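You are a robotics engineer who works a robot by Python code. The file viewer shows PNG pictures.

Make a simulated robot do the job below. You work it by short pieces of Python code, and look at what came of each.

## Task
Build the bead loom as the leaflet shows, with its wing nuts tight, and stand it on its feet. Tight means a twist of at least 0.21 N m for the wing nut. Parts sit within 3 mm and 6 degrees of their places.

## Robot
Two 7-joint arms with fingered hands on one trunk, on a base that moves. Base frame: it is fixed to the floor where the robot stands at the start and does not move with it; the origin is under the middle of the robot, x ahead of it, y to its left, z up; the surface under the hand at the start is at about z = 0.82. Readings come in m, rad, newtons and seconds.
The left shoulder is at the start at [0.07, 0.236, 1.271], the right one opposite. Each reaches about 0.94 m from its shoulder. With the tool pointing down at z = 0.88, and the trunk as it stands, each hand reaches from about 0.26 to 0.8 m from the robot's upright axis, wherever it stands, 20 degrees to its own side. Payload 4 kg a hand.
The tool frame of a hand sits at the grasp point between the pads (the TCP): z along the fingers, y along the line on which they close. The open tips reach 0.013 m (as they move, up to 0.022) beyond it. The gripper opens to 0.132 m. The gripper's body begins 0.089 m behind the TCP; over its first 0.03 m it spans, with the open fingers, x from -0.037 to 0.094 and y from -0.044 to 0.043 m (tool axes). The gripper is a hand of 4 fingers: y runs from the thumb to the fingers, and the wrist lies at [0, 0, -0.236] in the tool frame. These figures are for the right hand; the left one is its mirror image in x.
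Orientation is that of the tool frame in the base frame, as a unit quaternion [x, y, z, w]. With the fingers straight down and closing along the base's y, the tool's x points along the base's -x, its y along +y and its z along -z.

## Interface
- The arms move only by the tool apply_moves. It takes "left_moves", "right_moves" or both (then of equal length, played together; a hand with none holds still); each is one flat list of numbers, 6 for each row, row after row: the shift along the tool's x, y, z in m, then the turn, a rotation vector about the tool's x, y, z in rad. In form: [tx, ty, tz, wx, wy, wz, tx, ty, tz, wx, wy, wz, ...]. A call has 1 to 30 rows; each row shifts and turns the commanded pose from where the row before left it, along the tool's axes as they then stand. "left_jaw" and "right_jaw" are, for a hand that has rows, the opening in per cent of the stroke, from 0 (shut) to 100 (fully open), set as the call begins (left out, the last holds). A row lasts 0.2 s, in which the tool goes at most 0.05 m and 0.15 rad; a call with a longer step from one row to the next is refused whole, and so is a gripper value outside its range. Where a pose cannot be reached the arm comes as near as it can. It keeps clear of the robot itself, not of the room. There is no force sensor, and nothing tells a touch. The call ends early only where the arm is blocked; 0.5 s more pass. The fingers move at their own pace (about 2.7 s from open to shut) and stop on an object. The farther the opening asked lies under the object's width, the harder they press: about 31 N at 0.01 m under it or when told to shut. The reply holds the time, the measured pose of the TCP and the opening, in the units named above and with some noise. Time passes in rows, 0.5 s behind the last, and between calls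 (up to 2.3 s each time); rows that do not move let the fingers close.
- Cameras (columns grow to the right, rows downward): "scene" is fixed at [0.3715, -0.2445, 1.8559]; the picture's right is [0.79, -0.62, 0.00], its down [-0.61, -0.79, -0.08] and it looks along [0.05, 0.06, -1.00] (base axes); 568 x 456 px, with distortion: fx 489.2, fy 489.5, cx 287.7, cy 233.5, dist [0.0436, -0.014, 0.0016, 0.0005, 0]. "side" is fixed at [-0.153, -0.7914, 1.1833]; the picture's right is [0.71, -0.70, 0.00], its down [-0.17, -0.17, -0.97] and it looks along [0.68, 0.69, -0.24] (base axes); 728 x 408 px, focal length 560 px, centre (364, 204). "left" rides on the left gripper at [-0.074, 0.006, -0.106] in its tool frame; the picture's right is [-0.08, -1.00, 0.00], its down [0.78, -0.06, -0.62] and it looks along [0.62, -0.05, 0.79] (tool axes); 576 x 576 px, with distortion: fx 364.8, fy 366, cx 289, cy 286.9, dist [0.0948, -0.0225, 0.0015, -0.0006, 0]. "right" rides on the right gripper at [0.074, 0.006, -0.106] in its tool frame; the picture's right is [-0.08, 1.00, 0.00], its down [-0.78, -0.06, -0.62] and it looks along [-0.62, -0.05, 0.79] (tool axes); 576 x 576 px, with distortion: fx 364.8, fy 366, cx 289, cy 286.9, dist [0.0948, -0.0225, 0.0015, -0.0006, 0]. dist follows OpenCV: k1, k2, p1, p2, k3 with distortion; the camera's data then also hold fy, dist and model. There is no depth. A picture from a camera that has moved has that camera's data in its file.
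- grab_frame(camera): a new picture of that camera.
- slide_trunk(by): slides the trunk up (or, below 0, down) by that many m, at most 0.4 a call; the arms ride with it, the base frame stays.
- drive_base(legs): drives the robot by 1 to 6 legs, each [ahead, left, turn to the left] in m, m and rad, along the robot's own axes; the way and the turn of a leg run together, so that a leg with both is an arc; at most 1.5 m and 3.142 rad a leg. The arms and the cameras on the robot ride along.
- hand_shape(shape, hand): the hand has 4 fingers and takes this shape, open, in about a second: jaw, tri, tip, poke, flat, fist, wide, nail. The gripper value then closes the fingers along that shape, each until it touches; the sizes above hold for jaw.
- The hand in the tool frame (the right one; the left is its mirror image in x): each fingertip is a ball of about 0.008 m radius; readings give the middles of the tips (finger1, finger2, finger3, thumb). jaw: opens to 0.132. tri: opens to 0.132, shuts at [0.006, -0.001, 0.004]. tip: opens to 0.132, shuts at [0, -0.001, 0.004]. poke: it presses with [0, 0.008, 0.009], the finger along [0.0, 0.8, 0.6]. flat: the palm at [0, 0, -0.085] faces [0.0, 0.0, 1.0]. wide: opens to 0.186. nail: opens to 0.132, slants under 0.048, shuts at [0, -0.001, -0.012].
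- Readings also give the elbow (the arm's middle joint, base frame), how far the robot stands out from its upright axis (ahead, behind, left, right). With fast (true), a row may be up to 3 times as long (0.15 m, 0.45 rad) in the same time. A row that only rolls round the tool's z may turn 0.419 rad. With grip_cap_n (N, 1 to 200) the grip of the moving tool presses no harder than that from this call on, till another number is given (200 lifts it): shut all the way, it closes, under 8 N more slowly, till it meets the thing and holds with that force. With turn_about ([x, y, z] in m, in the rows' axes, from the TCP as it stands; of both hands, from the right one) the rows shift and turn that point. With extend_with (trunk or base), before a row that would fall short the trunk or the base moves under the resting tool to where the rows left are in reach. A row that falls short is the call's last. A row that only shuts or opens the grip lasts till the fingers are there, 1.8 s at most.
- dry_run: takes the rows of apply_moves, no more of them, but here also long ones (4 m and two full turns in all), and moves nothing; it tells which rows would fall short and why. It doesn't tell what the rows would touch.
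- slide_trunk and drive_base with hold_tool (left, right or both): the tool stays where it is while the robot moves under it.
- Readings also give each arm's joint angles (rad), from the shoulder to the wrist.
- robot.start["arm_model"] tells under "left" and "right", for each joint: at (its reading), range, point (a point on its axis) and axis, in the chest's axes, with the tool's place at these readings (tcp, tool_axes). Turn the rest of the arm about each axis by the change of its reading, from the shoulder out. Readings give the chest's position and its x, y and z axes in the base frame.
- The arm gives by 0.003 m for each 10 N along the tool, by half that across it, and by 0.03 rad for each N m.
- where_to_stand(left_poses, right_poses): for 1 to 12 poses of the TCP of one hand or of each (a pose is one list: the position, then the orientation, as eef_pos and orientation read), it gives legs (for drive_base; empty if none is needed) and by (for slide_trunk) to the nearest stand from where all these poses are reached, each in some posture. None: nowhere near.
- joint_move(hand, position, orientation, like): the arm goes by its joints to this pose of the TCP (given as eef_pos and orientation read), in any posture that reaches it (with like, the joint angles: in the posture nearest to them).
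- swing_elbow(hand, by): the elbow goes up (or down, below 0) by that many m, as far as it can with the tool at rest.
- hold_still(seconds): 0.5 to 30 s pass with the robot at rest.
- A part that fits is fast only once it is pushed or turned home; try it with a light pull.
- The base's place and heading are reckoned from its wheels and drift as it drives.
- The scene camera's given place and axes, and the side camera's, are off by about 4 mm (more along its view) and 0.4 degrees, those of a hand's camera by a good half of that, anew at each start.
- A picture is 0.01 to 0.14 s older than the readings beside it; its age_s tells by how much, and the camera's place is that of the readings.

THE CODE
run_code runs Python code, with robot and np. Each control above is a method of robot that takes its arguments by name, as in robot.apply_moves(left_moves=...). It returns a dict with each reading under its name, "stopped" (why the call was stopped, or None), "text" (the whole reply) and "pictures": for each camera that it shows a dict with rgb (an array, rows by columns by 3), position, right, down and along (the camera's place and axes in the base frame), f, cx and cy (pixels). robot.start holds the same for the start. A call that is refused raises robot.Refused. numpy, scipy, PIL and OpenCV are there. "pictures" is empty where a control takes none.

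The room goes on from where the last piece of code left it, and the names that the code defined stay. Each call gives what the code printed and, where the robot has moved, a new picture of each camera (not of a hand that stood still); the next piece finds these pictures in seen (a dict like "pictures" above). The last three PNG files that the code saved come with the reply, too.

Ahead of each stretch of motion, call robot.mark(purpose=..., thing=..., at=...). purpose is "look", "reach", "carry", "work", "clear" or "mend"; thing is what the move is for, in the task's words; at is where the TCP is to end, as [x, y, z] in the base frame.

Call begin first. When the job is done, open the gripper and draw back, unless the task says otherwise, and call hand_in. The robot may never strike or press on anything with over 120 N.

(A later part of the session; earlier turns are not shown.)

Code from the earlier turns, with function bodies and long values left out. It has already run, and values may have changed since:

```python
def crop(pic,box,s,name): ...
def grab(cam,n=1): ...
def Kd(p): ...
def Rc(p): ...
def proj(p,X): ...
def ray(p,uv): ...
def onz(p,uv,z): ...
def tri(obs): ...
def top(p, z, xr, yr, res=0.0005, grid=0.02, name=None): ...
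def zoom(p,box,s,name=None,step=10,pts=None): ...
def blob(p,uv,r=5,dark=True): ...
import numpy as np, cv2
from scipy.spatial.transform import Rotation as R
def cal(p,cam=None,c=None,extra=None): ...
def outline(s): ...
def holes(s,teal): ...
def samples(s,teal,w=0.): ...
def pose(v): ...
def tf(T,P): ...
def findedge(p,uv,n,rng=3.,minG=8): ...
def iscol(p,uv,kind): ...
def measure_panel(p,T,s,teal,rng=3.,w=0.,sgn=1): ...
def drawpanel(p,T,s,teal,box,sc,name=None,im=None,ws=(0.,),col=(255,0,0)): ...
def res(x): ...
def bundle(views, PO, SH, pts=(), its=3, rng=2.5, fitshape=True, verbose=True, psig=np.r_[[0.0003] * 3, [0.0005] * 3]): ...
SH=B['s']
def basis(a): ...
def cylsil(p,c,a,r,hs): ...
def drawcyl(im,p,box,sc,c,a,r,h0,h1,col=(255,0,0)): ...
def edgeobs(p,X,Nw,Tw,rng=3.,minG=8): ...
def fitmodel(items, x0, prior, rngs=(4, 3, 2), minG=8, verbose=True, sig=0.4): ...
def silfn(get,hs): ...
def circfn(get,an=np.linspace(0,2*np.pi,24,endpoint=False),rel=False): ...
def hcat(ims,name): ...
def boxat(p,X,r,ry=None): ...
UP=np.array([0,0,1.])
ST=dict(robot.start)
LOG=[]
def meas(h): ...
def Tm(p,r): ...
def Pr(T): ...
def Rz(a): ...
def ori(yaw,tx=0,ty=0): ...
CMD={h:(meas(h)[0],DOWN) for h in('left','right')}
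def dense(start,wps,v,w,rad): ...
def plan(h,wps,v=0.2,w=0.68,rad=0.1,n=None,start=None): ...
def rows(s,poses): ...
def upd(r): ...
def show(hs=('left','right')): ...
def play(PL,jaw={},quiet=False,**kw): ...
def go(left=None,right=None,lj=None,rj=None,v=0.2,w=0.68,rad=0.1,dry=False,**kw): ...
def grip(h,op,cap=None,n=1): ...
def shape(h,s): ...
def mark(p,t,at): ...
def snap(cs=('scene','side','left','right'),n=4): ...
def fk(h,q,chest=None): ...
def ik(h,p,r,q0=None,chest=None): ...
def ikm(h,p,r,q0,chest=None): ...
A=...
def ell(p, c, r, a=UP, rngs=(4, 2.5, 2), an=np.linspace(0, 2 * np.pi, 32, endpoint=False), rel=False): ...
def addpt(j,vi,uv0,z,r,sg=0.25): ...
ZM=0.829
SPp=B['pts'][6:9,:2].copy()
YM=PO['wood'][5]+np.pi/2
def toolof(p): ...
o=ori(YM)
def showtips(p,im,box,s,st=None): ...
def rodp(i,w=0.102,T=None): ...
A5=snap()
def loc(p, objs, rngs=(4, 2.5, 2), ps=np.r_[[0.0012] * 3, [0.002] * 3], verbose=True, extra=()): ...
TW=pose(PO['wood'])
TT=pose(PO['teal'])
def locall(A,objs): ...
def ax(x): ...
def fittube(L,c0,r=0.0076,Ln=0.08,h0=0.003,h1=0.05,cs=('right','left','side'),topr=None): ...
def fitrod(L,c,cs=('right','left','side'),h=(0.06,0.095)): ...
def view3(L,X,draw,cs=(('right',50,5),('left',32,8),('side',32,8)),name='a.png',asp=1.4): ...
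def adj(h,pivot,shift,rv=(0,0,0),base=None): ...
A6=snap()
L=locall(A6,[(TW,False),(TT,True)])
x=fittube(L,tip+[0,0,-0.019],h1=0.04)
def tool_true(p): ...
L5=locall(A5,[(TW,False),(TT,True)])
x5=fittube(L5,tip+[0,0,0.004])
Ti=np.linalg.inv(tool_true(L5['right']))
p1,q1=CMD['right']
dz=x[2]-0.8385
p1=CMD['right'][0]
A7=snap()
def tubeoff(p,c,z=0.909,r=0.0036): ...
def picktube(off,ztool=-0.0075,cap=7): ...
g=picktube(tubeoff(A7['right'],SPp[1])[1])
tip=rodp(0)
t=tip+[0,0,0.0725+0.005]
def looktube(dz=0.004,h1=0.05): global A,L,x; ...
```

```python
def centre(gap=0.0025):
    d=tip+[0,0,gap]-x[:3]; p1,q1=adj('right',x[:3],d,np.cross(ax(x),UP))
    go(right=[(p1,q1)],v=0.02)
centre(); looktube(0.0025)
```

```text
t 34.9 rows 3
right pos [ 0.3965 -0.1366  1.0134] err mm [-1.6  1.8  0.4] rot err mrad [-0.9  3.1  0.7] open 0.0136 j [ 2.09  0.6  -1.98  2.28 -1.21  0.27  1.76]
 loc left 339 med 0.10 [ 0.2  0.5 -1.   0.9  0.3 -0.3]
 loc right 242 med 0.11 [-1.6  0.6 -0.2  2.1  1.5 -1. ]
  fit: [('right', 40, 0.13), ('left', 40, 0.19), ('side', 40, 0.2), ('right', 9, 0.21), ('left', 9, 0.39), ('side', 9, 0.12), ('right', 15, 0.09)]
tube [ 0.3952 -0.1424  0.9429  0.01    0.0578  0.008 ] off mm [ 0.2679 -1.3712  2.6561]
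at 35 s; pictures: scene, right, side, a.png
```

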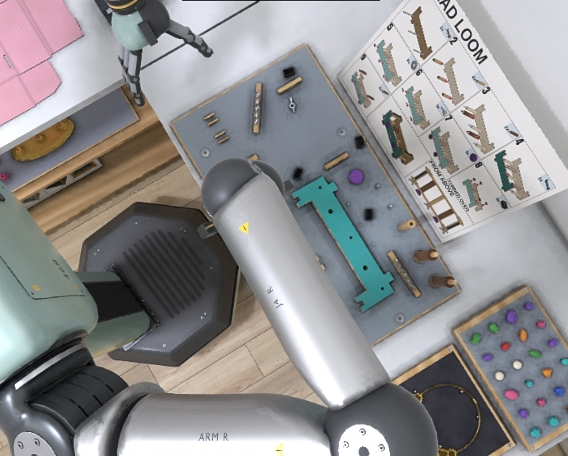

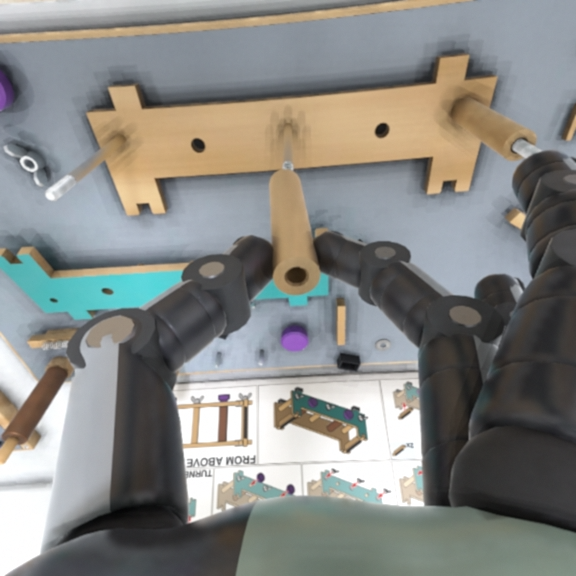

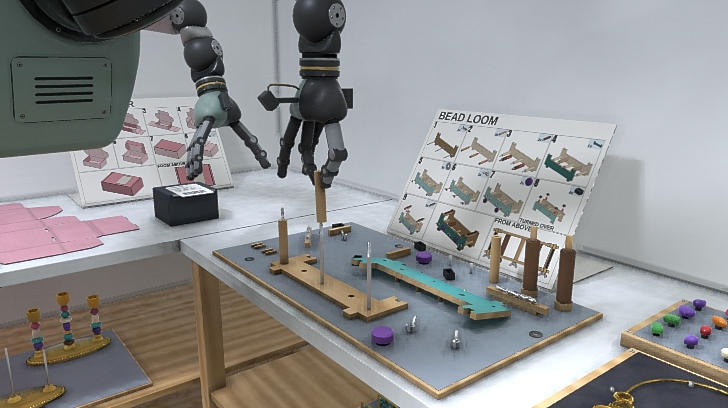

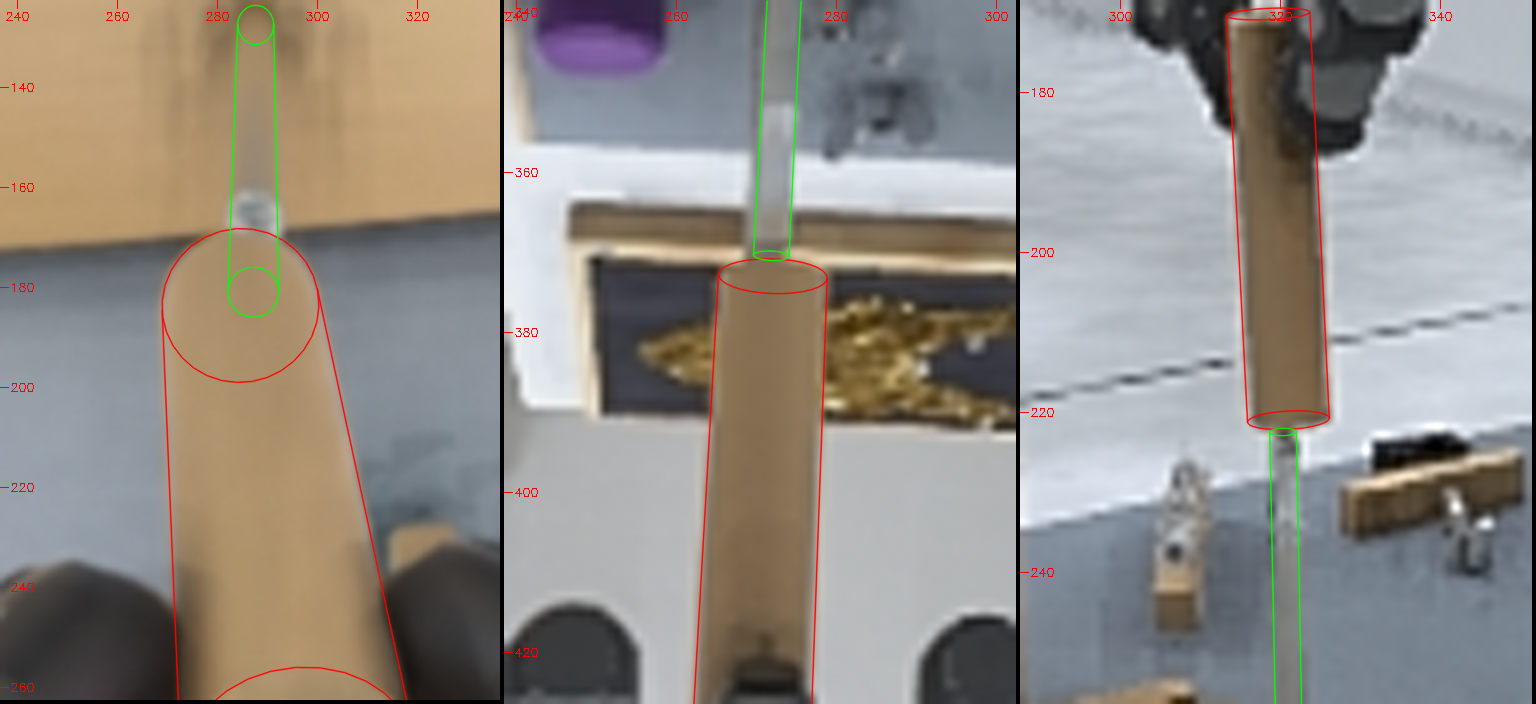

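```python
for l in LOG[4:]: print(l['t'],l['right_opening'],np.array(l['right_fingertips'])[[1,3]].ravel(),np.array(l['right_fingertips'])[0])
xo=x.copy(); looktube(0.0025)
zoom(A['side'],(305,205,335,240),20,'b.png',5); zoom(A['left'],(255,350,285,385),20,'c.png',5);
```

```text
13.6 0.0292 [-0.0008  0.0218  0.0044 -0.0002 -0.0247  0.0035] [ 0.023   0.1026 -0.0127]
14.3 0.0292 [-0.0008  0.0218  0.0044 -0.0002 -0.0247  0.0035] [ 0.023   0.1026 -0.0127]
16.0 0.0146 [ 0.0002  0.0134  0.0037 -0.0006 -0.0167  0.0027] [ 0.0231  0.0929 -0.0037]
19.4 0.0136 [ 0.0002  0.0134  0.0037 -0.0006 -0.0167  0.0027] [0.0232 0.0877 0.    ]
21.3 0.0136 [-0.0007  0.0134  0.0053  0.0004 -0.0151  0.0026] [0.0232 0.0877 0.    ]
23.4 0.0136 [-0.0007  0.0134  0.0053  0.0004 -0.0151  0.0026] [0.0232 0.0877 0.    ]
24.9 0.0283 [ 0.0004  0.0221  0.0054  0.0002 -0.0232  0.0029] [ 0.023   0.1014 -0.011 ]
28.2 0.0283 [ 0.0004  0.0221  0.0054  0.0002 -0.0232  0.0029] [ 0.0235  0.1023 -0.0119]
29.3 0.0283 [ 0.0004  0.0221  0.0054  0.0002 -0.0232  0.0029] [ 0.0235  0.1023 -0.0119]
30.8 0.0142 [-0.0001  0.0124  0.0039 -0.0005 -0.0168  0.0026] [ 0.023   0.0952 -0.0058]
33.9 0.0136 [ 0.      0.0117  0.0052  0.0004 -0.0161  0.0033] [0.0232 0.0788 0.0045]
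34.9 0.0136 [ 0.0004  0.0122  0.0047 -0.0006 -0.0167  0.0024] [0.0232 0.0788 0.0045]
 loc left 341 med 0.10 [ 0.2  0.5 -1.1  0.8  0.3 -0.3]
 loc right 242 med 0.11 [-1.6  0.6 -0.2  2.1  1.6 -1. ]
  fit: [('right', 40, 0.1), ('left', 40, 0.18), ('side', 40, 0.2), ('right', 9, 0.19), ('left', 9, 0.39), ('side', 9, 0.13), ('right', 15, 0.08)]
tube [ 0.3952 -0.1424  0.9429  0.0097  0.0577  0.008 ] off mm [ 0.2719 -1.3859  2.6674]
at 35 s; pictures: a.png, b.png, c.png
```

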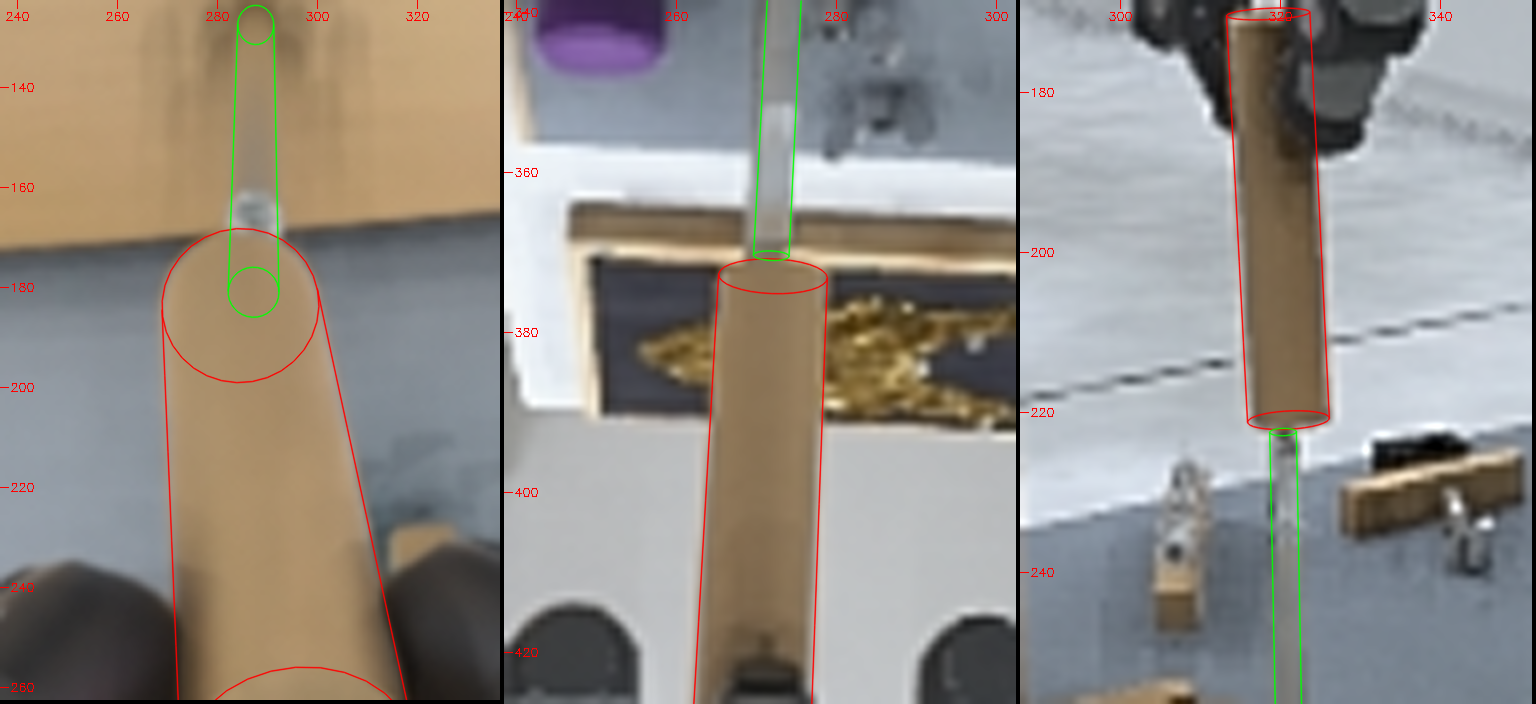

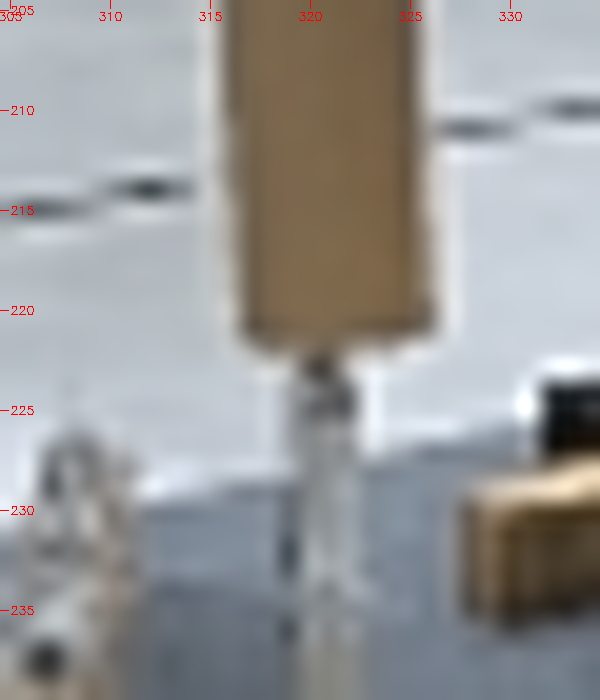

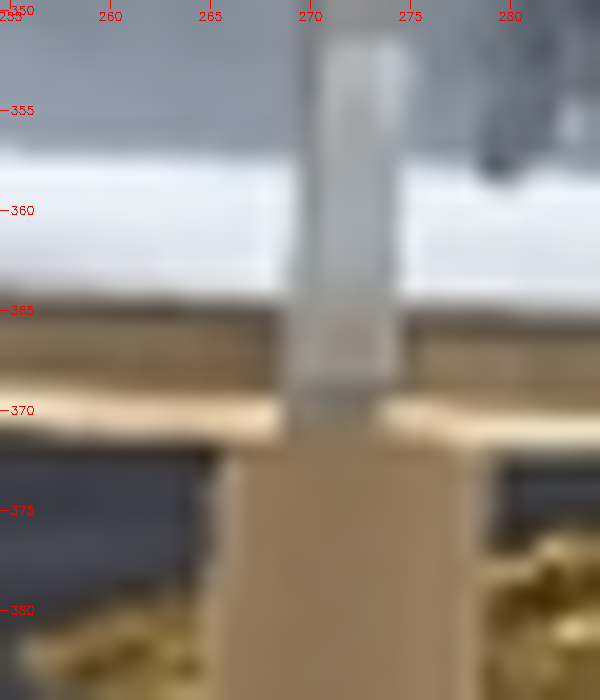

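```python
centre(0.003); looktube(0.003)
```

```text
t 35.8 rows 2
right pos [ 0.3959 -0.1403  1.0147] err mm [-1.2  0.7  1.3] rot err mrad [-3.2  1.6 -1.6] open 0.0136 j [ 2.09  0.66 -1.98  2.31 -1.19  0.25  1.74]
 loc left 342 med 0.09 [-0.   0.6 -1.   0.9  0.4 -0.1]
 loc right 227 med 0.11 [-0.9 -0.6 -0.3  2.   1.1 -0.4]
  fit: [('right', 40, 0.15), ('left', 40, 0.34), ('side', 40, 0.18), ('right', 9, 0.53), ('left', 9, 0.39), ('side', 9, 0.37), ('right', 15, 0.08)]
tube [ 0.3945 -0.1425  0.9432  0.0016  0.0105  0.008 ] off mm [-0.4274 -1.4814  2.9314]
at 36 s; pictures: scene, right, side, a.png
```

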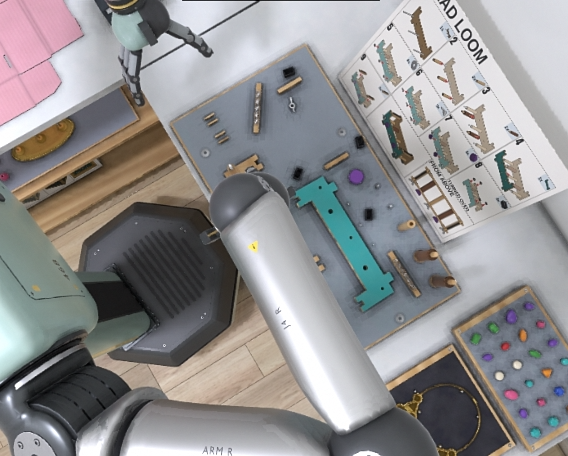

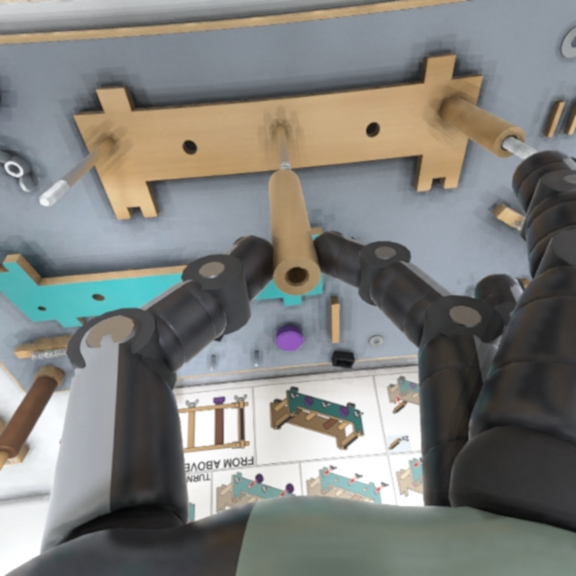

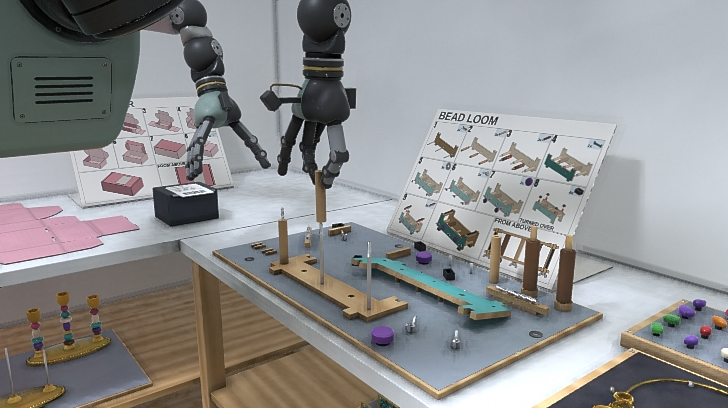

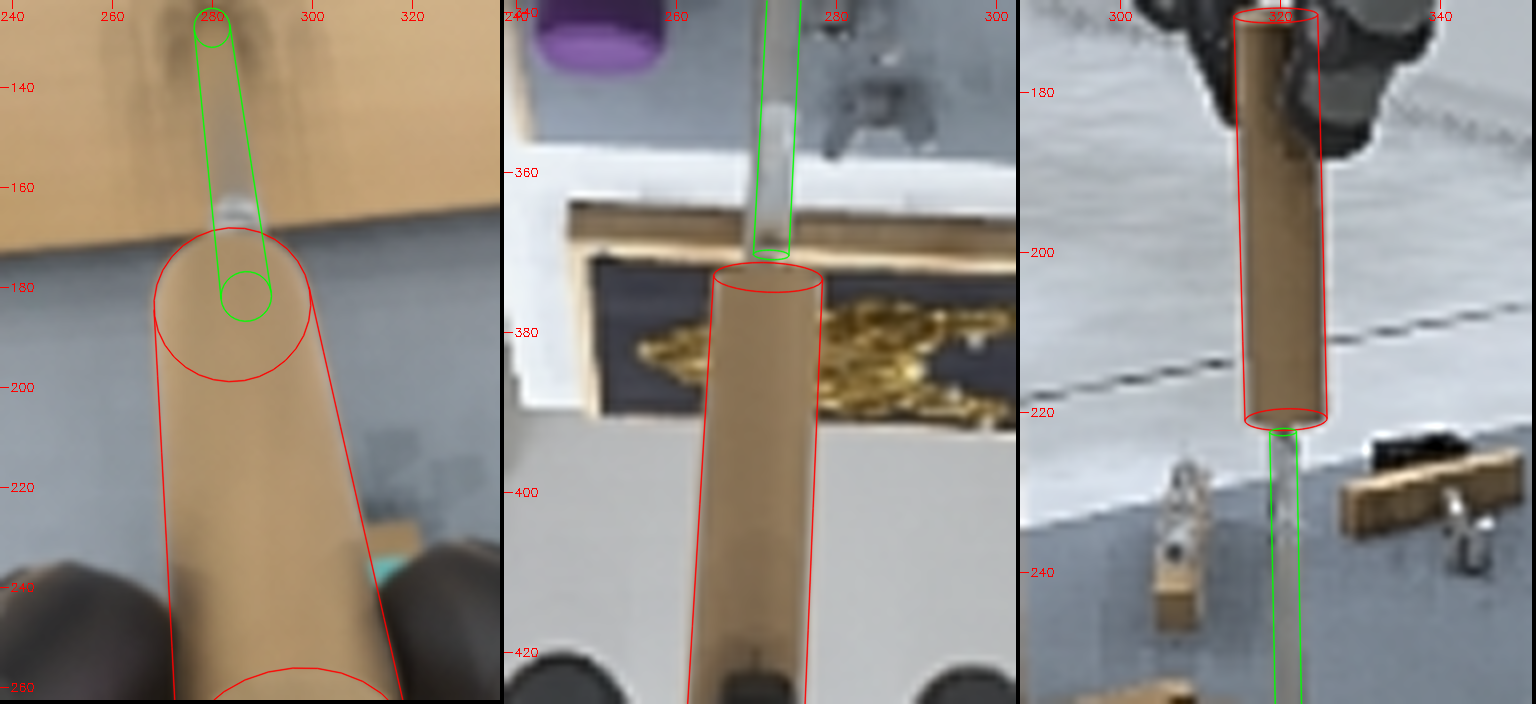

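```python
def start_on():
    d=tip-x[:3]; d[2]=0; p1,q1=adj('right',x[:3],d*0.9)
    play({'right':[(p1,q1)]*2+[(p1-[0,0,d],q1) for d in(0.003,0.006,0.009,0.013,0.018,0.024)]})
start_on(); looktube(-0.021,0.04)
```

```text
t 37.7 rows 8
right pos [ 0.396  -0.1397  0.9897] err mm [-1.5  0.   0.3] rot err mrad [ 0.7 -0.7  0.4] open 0.0137 j [ 2.03  0.66 -2.    2.3  -1.17  0.17  1.73]
 loc left 343 med 0.11 [ 0.   0.5 -1.   0.7  0.3 -0.3]
 loc right 273 med 0.10 [-1.5  0.9  0.8  1.2  0.3 -0.4]
  fit: [('right', 40, 0.16), ('left', 40, 0.31), ('side', 40, 0.19), ('right', 0, None), ('left', 9, 0.04), ('side', 9, 0.08), ('right', 15, 0.03)]
tube [ 0.395  -0.1408  0.919  -0.0051 -0.0014  0.008 ] off mm [  0.0645   0.148  -21.2813]
at 38 s; pictures: scene, right, side, a.png
```

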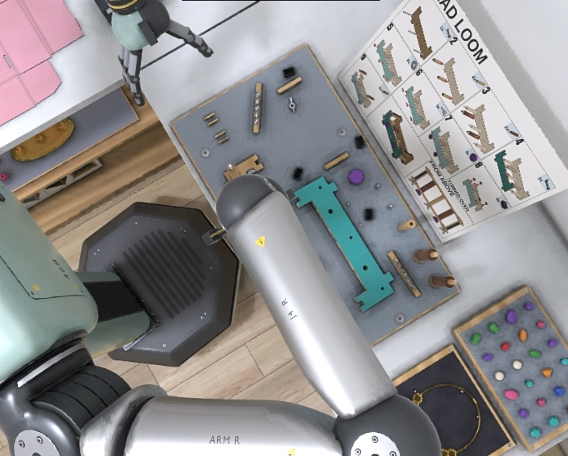

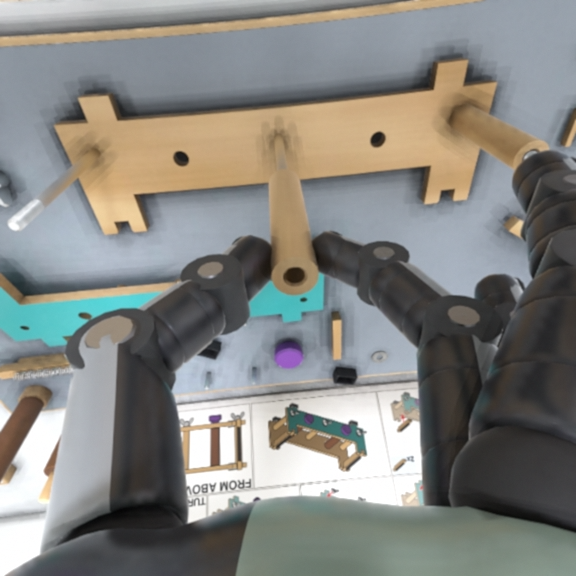

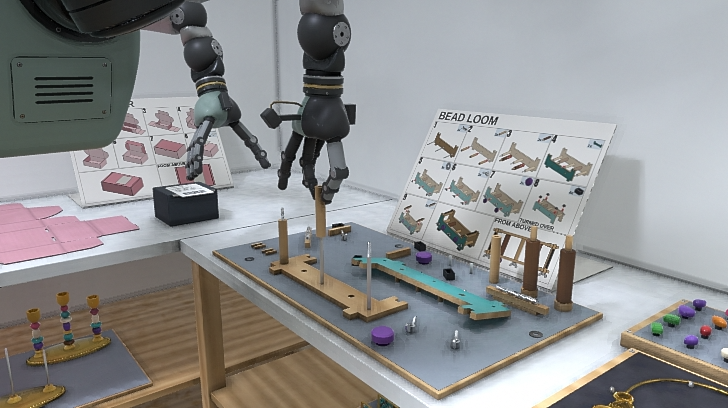

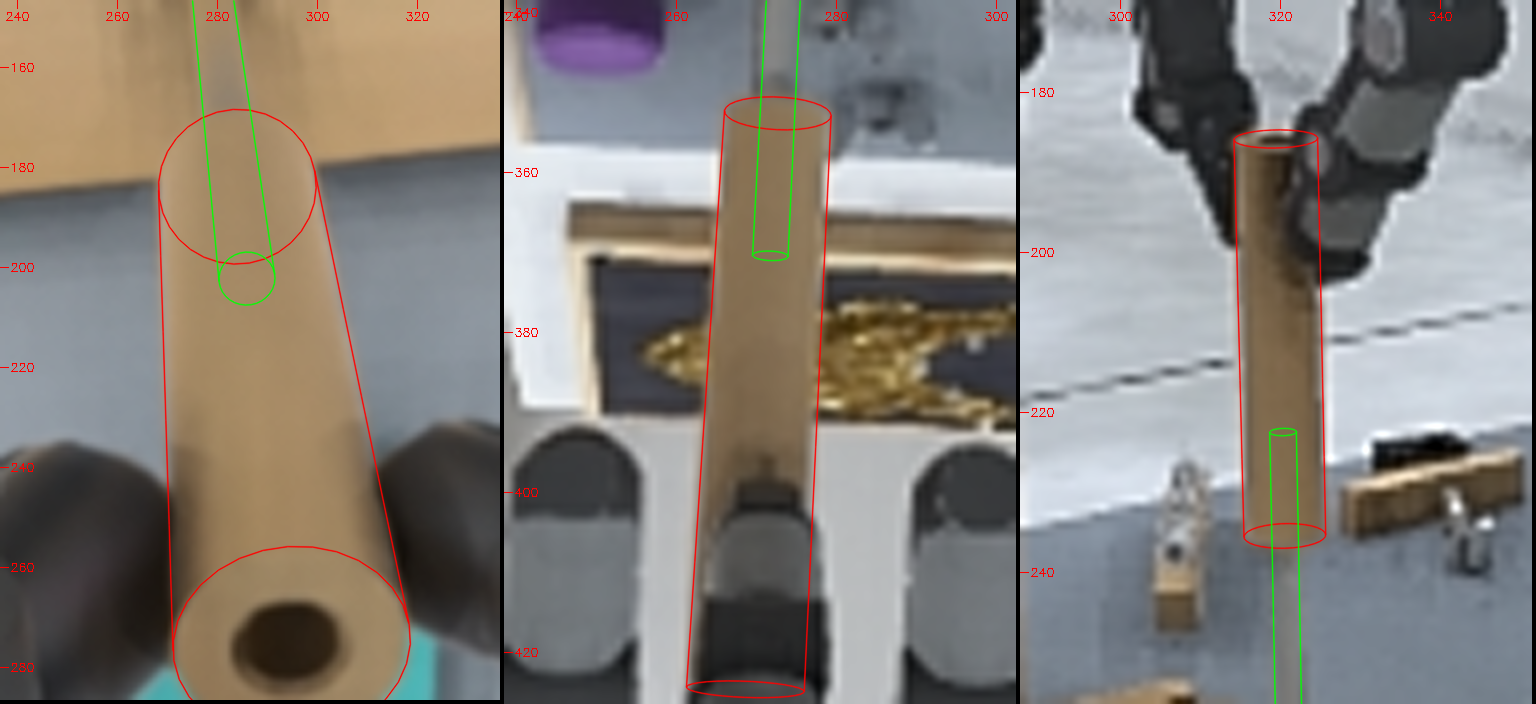

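```python
def slide_down():
    p1,q1=CMD['right']; dz=x[2]-0.8385; s=tip-(x[:3]+ax(x)*0.07); s[2]=0; s*=0.8
    go(right=[(p1+s-[0,0,0.02],q1,0.06),(p1+s+[0,0,-dz+0.008],q1,0.09),(p1+s+[0,0,-dz],q1,0.03)])
    mark('clear','spacer',CMD['right'][0]+[0,0,0.06]); grip('right',0.028)
slide_down()
p1,q1=CMD['right']; g=np.r_[SPp[2],0.9015]; o3=ori(YM-0.45)
mark('reach','spacer',g)
go(right=[(p1+[0,0,0.065],q1,0.15),(g+[-0.03,0.02,0.075],o3),(g+[0,0,0.03],o3,0.12)])
A7=snap(); off=tubeoff(A7['right'],SPp[2]); print(off)
```

```text
t 39.7 rows 8
right pos [ 0.3971 -0.1406  0.9081] err mm [-0.6 -0.9 -0.9] rot err mrad [ 2.6 -2.8 -1.7] open 0.0136 j [ 1.86  0.62 -2.1   2.23 -1.08 -0.03  1.67]
t 41.2 rows 1
right pos [ 0.3967 -0.1403  0.9082] err mm [-1.  -0.6 -0.8] rot err mrad [ 2.6 -2.8 -1.7] open 0.0272 j [ 1.86  0.62 -2.1   2.24 -1.08 -0.03  1.67]
[[ 0.023   0.1014 -0.011 ]
 [-0.0004  0.0223  0.0051]
 [-0.0226  0.1008 -0.0114]
 [-0.0002 -0.0242  0.0045]]
t 44.3 rows 12
right pos [ 0.6162 -0.3177  0.9304] err mm [-2.1  0.7 -1.1] rot err mrad [ 0.   0.  -0.8] open 0.0277 j [ 1.87  0.62 -2.23  1.35 -1.15  0.34  1.29]
(array([ 0.6171, -0.3182,  0.909 ]), array([-0.0006,  0.0009,  0.0217]), np.float64(0.0034115115328158365))
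at 44 s; pictures: scene, right, side
```

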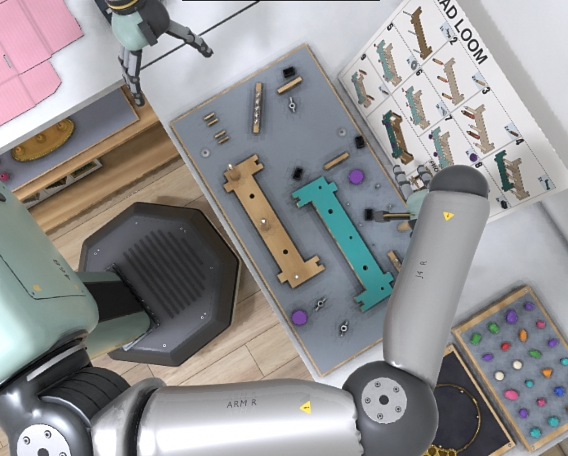

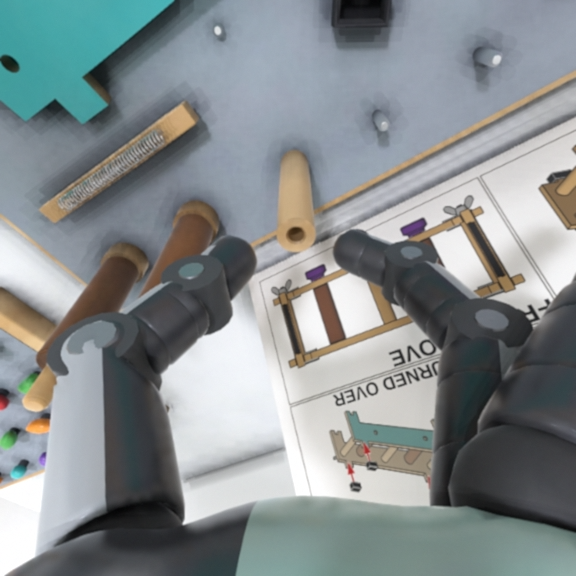

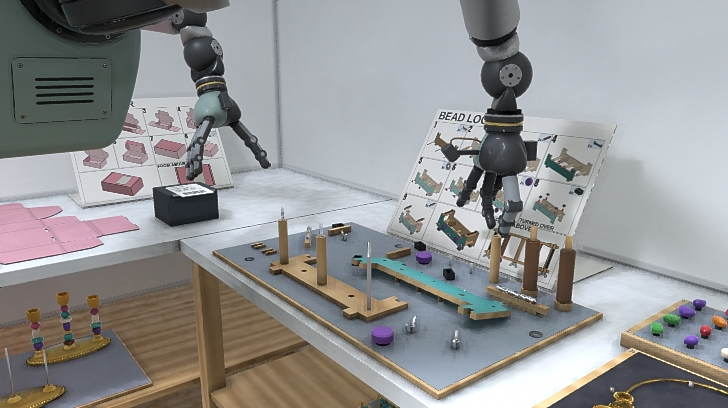

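```python
g=picktube(off[1],cap=8)
tip=rodp(1); t=tip+[0,0,0.0725+0.005]
mark('carry','spacer',tip+[0,0,-0.03])
go(right=[(g+[0,0,0.04],o3,0.1),(g+[-0.04,0.01,0.115],o3),(t+[0.012,-0.003,0.012],o3),(t,o3,0.05)])
looktube(0.005)
```

```text
t 45.7 rows 4
right pos [ 0.6192 -0.3194  0.9034] err mm [-0.4 -1.2  1.1] rot err mrad [-1.9  0.6 -0.8] open 0.0277 j [ 1.8   0.62 -2.19  1.32 -1.14  0.3   1.27]
t 47.2 rows 1
right pos [ 0.6194 -0.3192  0.9033] err mm [-0.2 -1.   1. ] rot err mrad [ 0.   0.  -0.8] open 0.0125 j [ 1.8   0.62 -2.19  1.32 -1.14  0.3   1.27]
[[ 0.0226  0.0936 -0.0048]
 [-0.0002  0.0129  0.0047]
 [-0.0231  0.0939 -0.0048]
 [ 0.0008 -0.0162  0.0031]]
t 50.2 rows 12
right pos [ 0.3782 -0.262   1.0164] err mm [-2.3  0.1 -1.3] rot err mrad [ 0.   0.  -0.8] open 0.0 j [ 2.26  0.98 -2.15  2.4  -1.31  0.25  1.91]
 loc left 342 med 0.11 [ 0.   0.5 -1.1  0.8  0.5 -0.1]
 loc right 203 med 0.09 [-0.1  0.8 -0.3  0.3  0.6  0. ]
  fit: [('right', 8, 0.74), ('left', 0, None), ('side', 6, 1.55), ('right', 4, 1.18), ('left', 9, 1.44), ('side', 5, 0.48), ('right', 4, 0.35)]
tube [ 0.3824 -0.2613  0.9414 -0.02   -0.0203  0.0073] off mm [1.9206 0.8679 1.1185]
at 50 s; pictures: scene, right, side, a.png
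```

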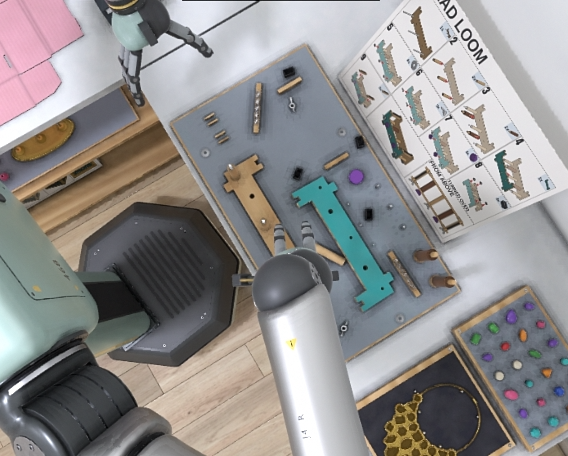

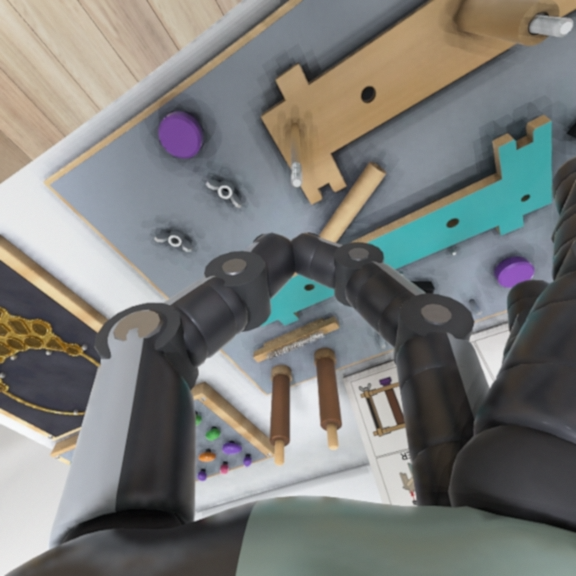

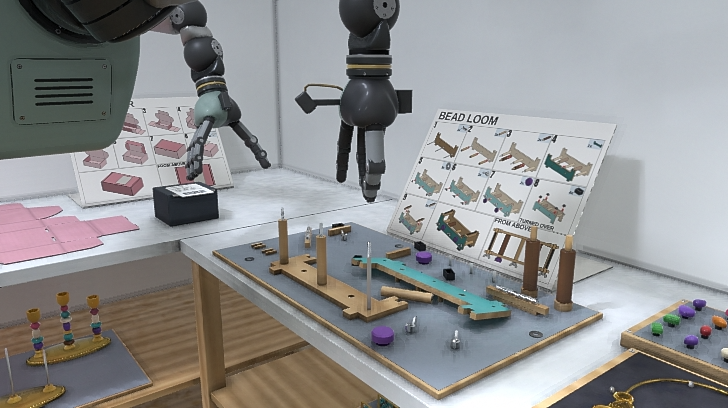

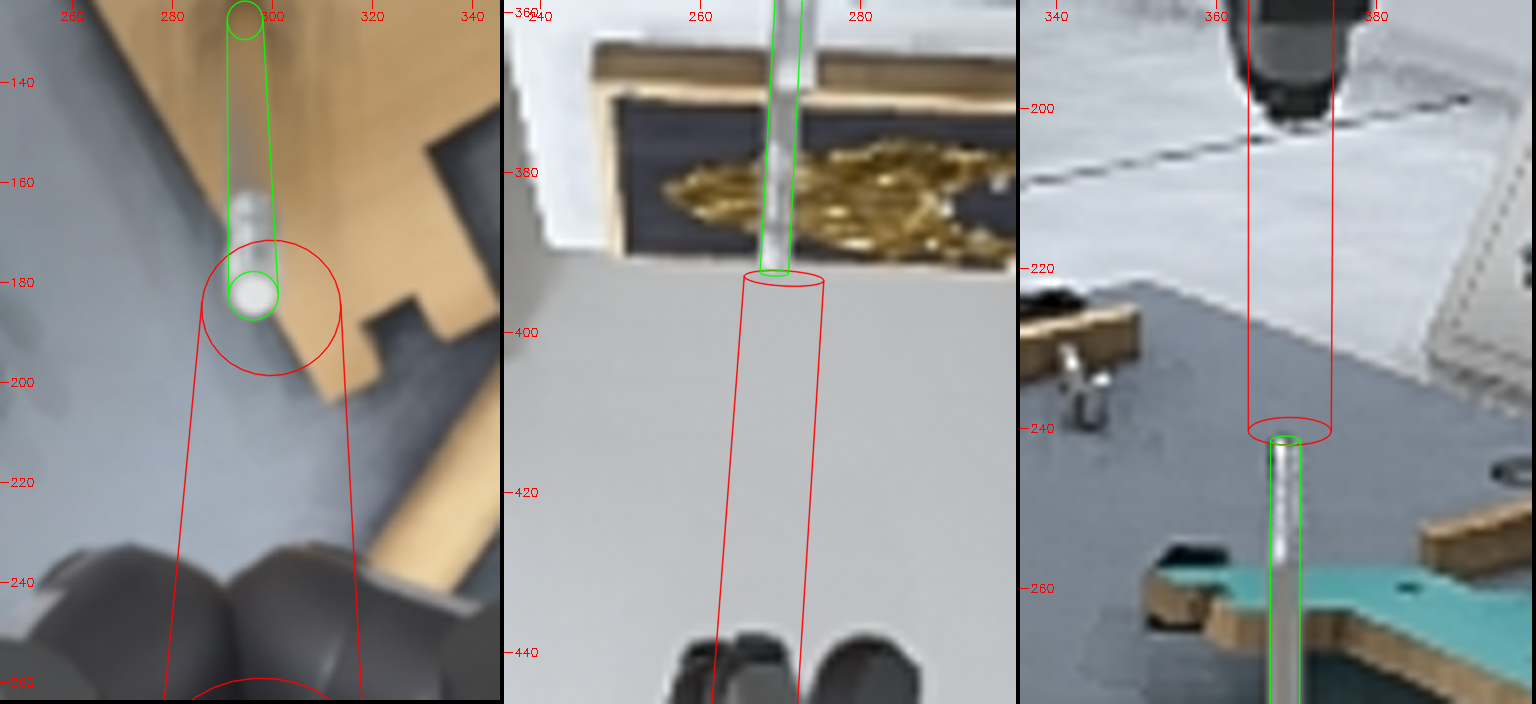

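```python
print(np.array(ST['right_fingertips']))
for l in LOG[-9:]: print(l['t'],l['right_opening'],np.array(l['right_fingertips'])[[1,3]].ravel(),np.array(l['right_fingertips'])[0])
A8=A; L8=L
e1,_=tri([(L['right'],(376,172)),(L['side'],(384,291.5))]); e2,_=tri([(L['scene'],(342.5,262)),(L['side'],(430,298))]); print(e1,e2,np.linalg.norm(e1-e2))
im=drawpanel(L['side'],TT,SH,True,np.array([340,250,520,330]),7,'a.png',ws=(0,-0.009))
im=drawpanel(L['right'],TT,SH,True,np.array([250,100,576,340]),4,None); drawpanel(L['right'],TW,SH,False,np.array([250,100,576,340]),4,'b.png',im)
im=drawpanel(L['left'],TT,SH,True,np.array([240,260,420,380]),7,'c.png')
```

```text
[[ 0.0232  0.087  -0.0012]
 [-0.0004  0.0042  0.0044]
 [-0.0238  0.0865 -0.0007]
 [ 0.0001 -0.0072  0.0031]]
34.9 0.0136 [ 0.0004  0.0122  0.0047 -0.0006 -0.0167  0.0024] [0.0232 0.0788 0.0045]
35.8 0.0136 [ 0.0004  0.0122  0.0047 -0.0003 -0.0155  0.0024] [0.0232 0.0788 0.0045]
37.7 0.0137 [ 0.0004  0.0122  0.0047 -0.0007 -0.0161  0.0039] [0.0232 0.0788 0.0045]
39.7 0.0136 [ 0.0002  0.012   0.0048 -0.0007 -0.0161  0.0039] [0.0232 0.0788 0.0045]
41.2 0.0272 [-0.0004  0.0223  0.0051 -0.0002 -0.0242  0.0045] [ 0.023   0.1014 -0.011 ]
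44.3 0.0277 [-0.0004  0.0223  0.0051 -0.0002 -0.0242  0.0045] [ 0.0223  0.1015 -0.0115]
45.7 0.0277 [-0.0004  0.0223  0.0051 -0.0002 -0.0242  0.0045] [ 0.0223  0.1015 -0.0115]
47.2 0.0125 [-0.0002  0.0129  0.0047  0.0008 -0.0162  0.0031] [ 0.0226  0.0936 -0.0048]
50.2 0.0 [-0.0004  0.0042  0.0044  0.0001 -0.0072  0.0031] [ 0.0232  0.087  -0.0012]
[ 0.447  -0.2304  0.836 ] [ 0.475  -0.2995  0.8379] 0.07461095842184
at 50 s; pictures: a.png, b.png, c.png
```

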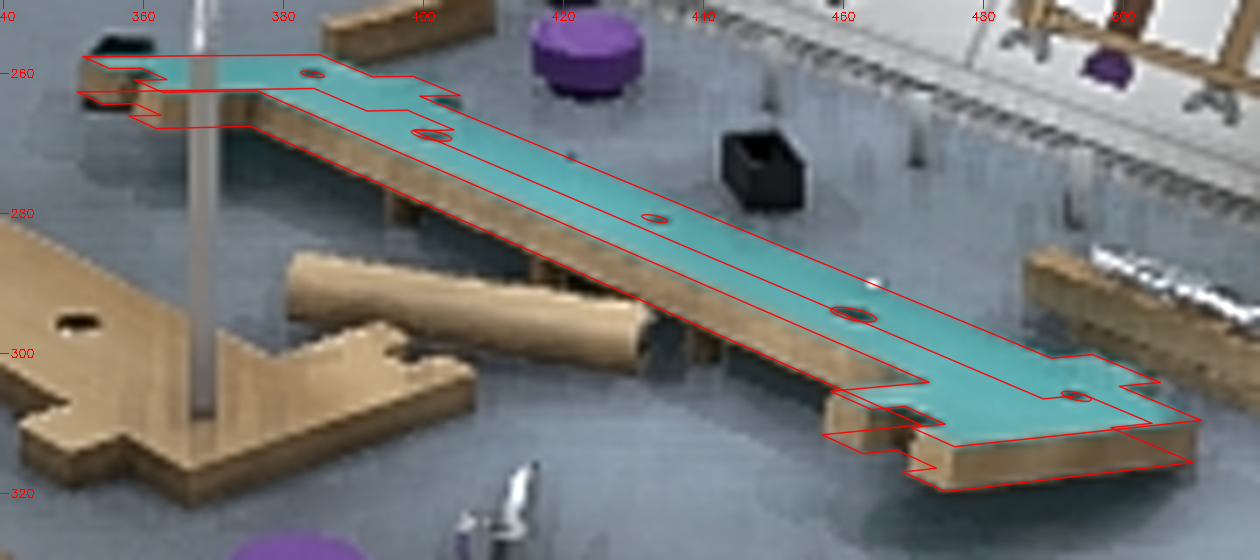

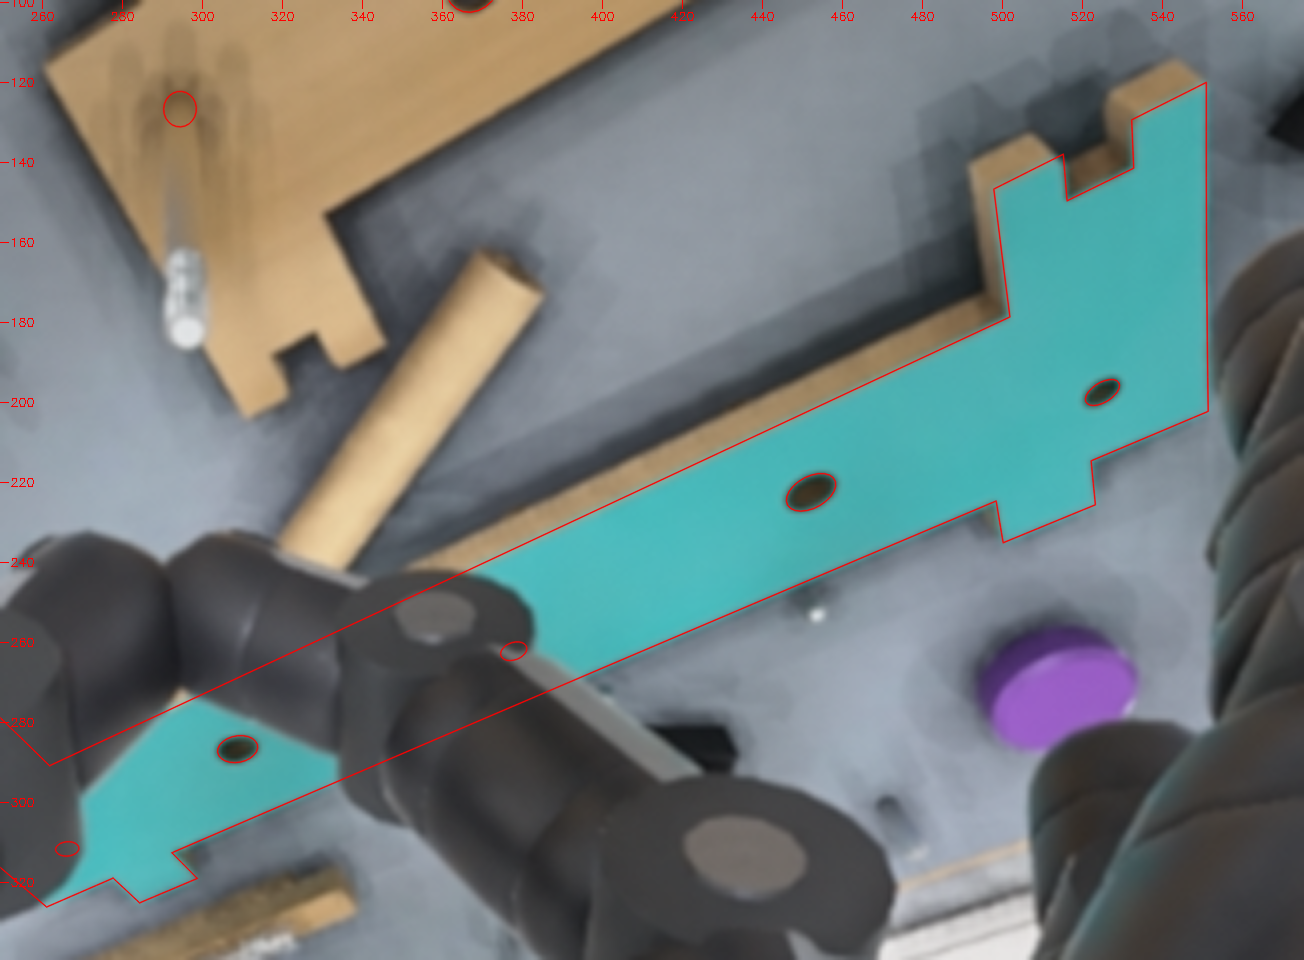

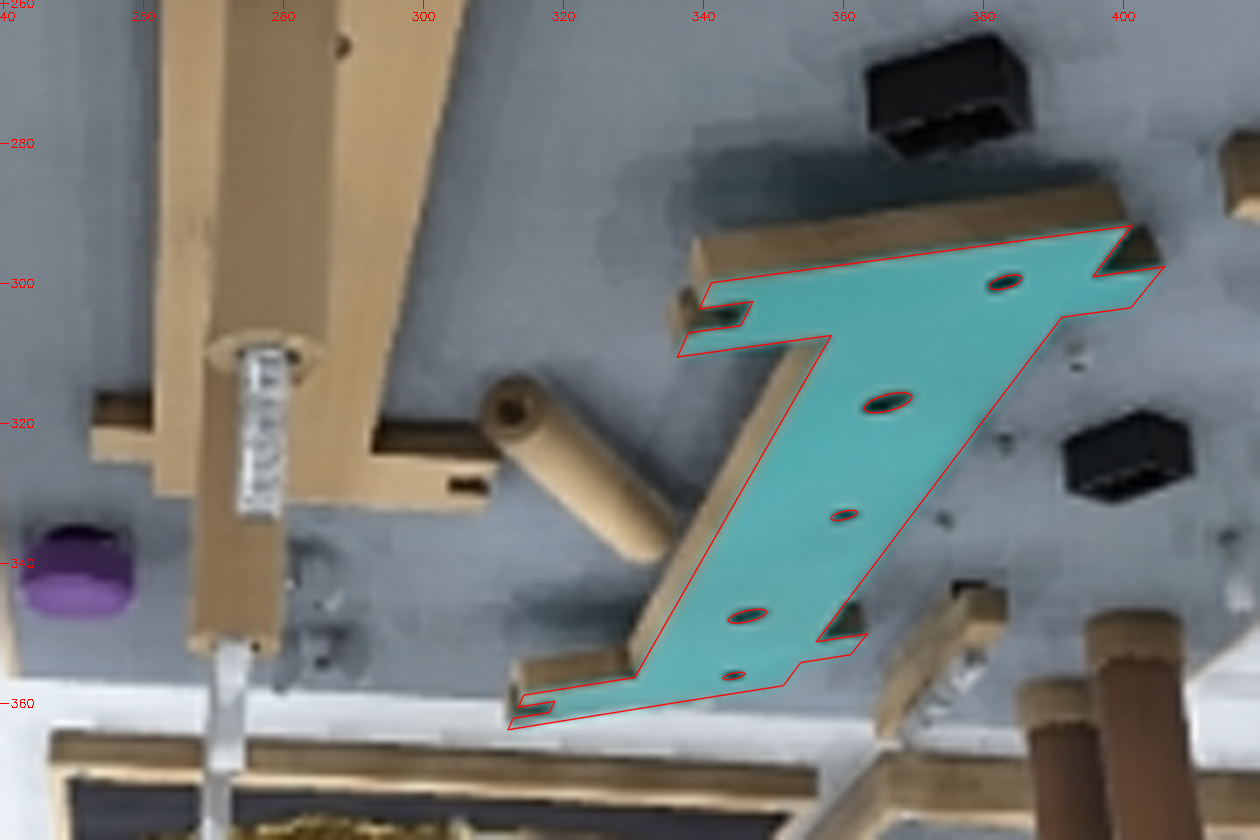

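```python
def lying(x): return np.array([x[0],x[1],ZM+0.008]),np.array([np.cos(x[2]),np.sin(x[2]),0]),x[3]
def fitlying(L,x0,cs=('right','side','left','scene'),hs=(0.004,0.055)):
    it=[(L[c],silfn(lying,np.linspace(*hs,14))) for c in cs]+[(L[c],circfn(lying,np.linspace(-np.pi,np.pi,16,endpoint=False))) for c in cs if c in('left','right')]
    return fitmodel(it,x0,[0.004,0.004,0.1,0.0003],rngs=(4,3,2))
xl=fitlying(L,[0.446,-0.229,np.arctan2(-0.927,0.375),0.008]); print(xl)
c,d,_=lying(xl); print('ends in wood frame',tf(np.linalg.inv(TW),[c,c+0.08*d]))
view3(L,c+0.04*d,lambda im,p,b,s:drawcyl(im,p,b,s,c,d,0.008,0,0.08),cs=(('right',55,5),('left',30,8),('side',35,7)),asp=1)
def fromxz(xv,zv):
    xv=np.array(xv,float);zv=np.array(zv,float); zv/=np.linalg.norm(zv); xv-=zv*(xv@zv); xv/=np.linalg.norm(xv); return R.from_matrix(np.c_[xv,np.cross(zv,xv),zv])
op=fromxz(-d,[0,0,-1]); print(ikm('right',c+0.008*d,op,ST['right_joint angles']))
for az in(0.6,0.9,1.2,1.5):
    oh=fromxz([0,0,1],[np.cos(az),np.sin(az),0])
    for z in(1.0,0.91):
        q,e,mg=ikm('right',np.array([0.3805,-0.262,z]),oh,np.array([1.0,0.9,-1.2,2.0,-0.5,0,2.5])); print(az,z,np.round(q,2),round(e,2),round(mg,2),fk('right',q)[1][[3,4,5]].round(2).tolist())
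```

```text
fit: [('right', 28, 0.11), ('side', 28, 0.23), ('left', 28, 0.17), ('scene', 28, 0.2), ('right', 16, 0.79), ('left', 16, 0.7)]
[ 0.445  -0.2296 -1.148   0.008 ]
ends in wood frame [[ 0.0821  0.0782 -0.0013]
 [ 0.1506  0.1194 -0.0012]]
(array([ 1.6016,  0.8094, -2.0219,  1.9568, -1.1614, -0.1364,  2.2619]), np.float64(0.0006375345924199868), np.float64(0.3046979085947563))
0.6 1.0 [-0.07  1.59 -1.34  2.3   1.05  0.34  2.39] 0.0 0.21 [[0.08, -0.58, 1.25], [0.11, -0.42, 1.02], [0.19, -0.4, 1.0]]
0.6 0.91 [-0.37  1.33 -0.99  2.04  0.93  0.43  2.37] 0.0 0.48 [[0.05, -0.56, 1.16], [0.11, -0.42, 0.93], [0.19, -0.4, 0.91]]
0.9 1.0 [ 0.15  1.65 -1.37  2.16  0.82  0.61  2.56] 0.0 0.36 [[0.08, -0.58, 1.27], [0.16, -0.47, 1.02], [0.23, -0.45, 1.0]]
0.9 0.91 [-0.31  1.39 -0.9   1.91  0.7   0.7   2.48] 0.0 0.52 [[0.06, -0.57, 1.18], [0.17, -0.47, 0.94], [0.23, -0.45, 0.91]]
1.2 1.0 [ 0.36  1.62 -1.36  2.    0.54  0.91  2.62] 0.0 0.38 [[0.08, -0.58, 1.26], [0.23, -0.51, 1.03], [0.29, -0.48, 1.0]]
1.2 0.91 [-0.24  1.36 -0.72  1.78  0.28  1.    2.4 ] 0.0 0.6 [[0.07, -0.57, 1.17], [0.23, -0.5, 0.95], [0.29, -0.48, 0.91]]
1.5 1.0 [-0.33  1.33 -0.14  1.81 -0.55  1.18  2.13] 0.01 0.7 [[0.07, -0.57, 1.18], [0.32, -0.53, 1.06], [0.36, -0.5, 1.0]]
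1.5 0.91 [ 0.16  1.26 -0.82  1.58 -0.52  1.23  1.96] 0.01 0.77 [[0.11, -0.56, 1.15], [0.33, -0.52, 0.98], [0.36, -0.5, 0.91]]
at 50 s; pictures: a.png
```

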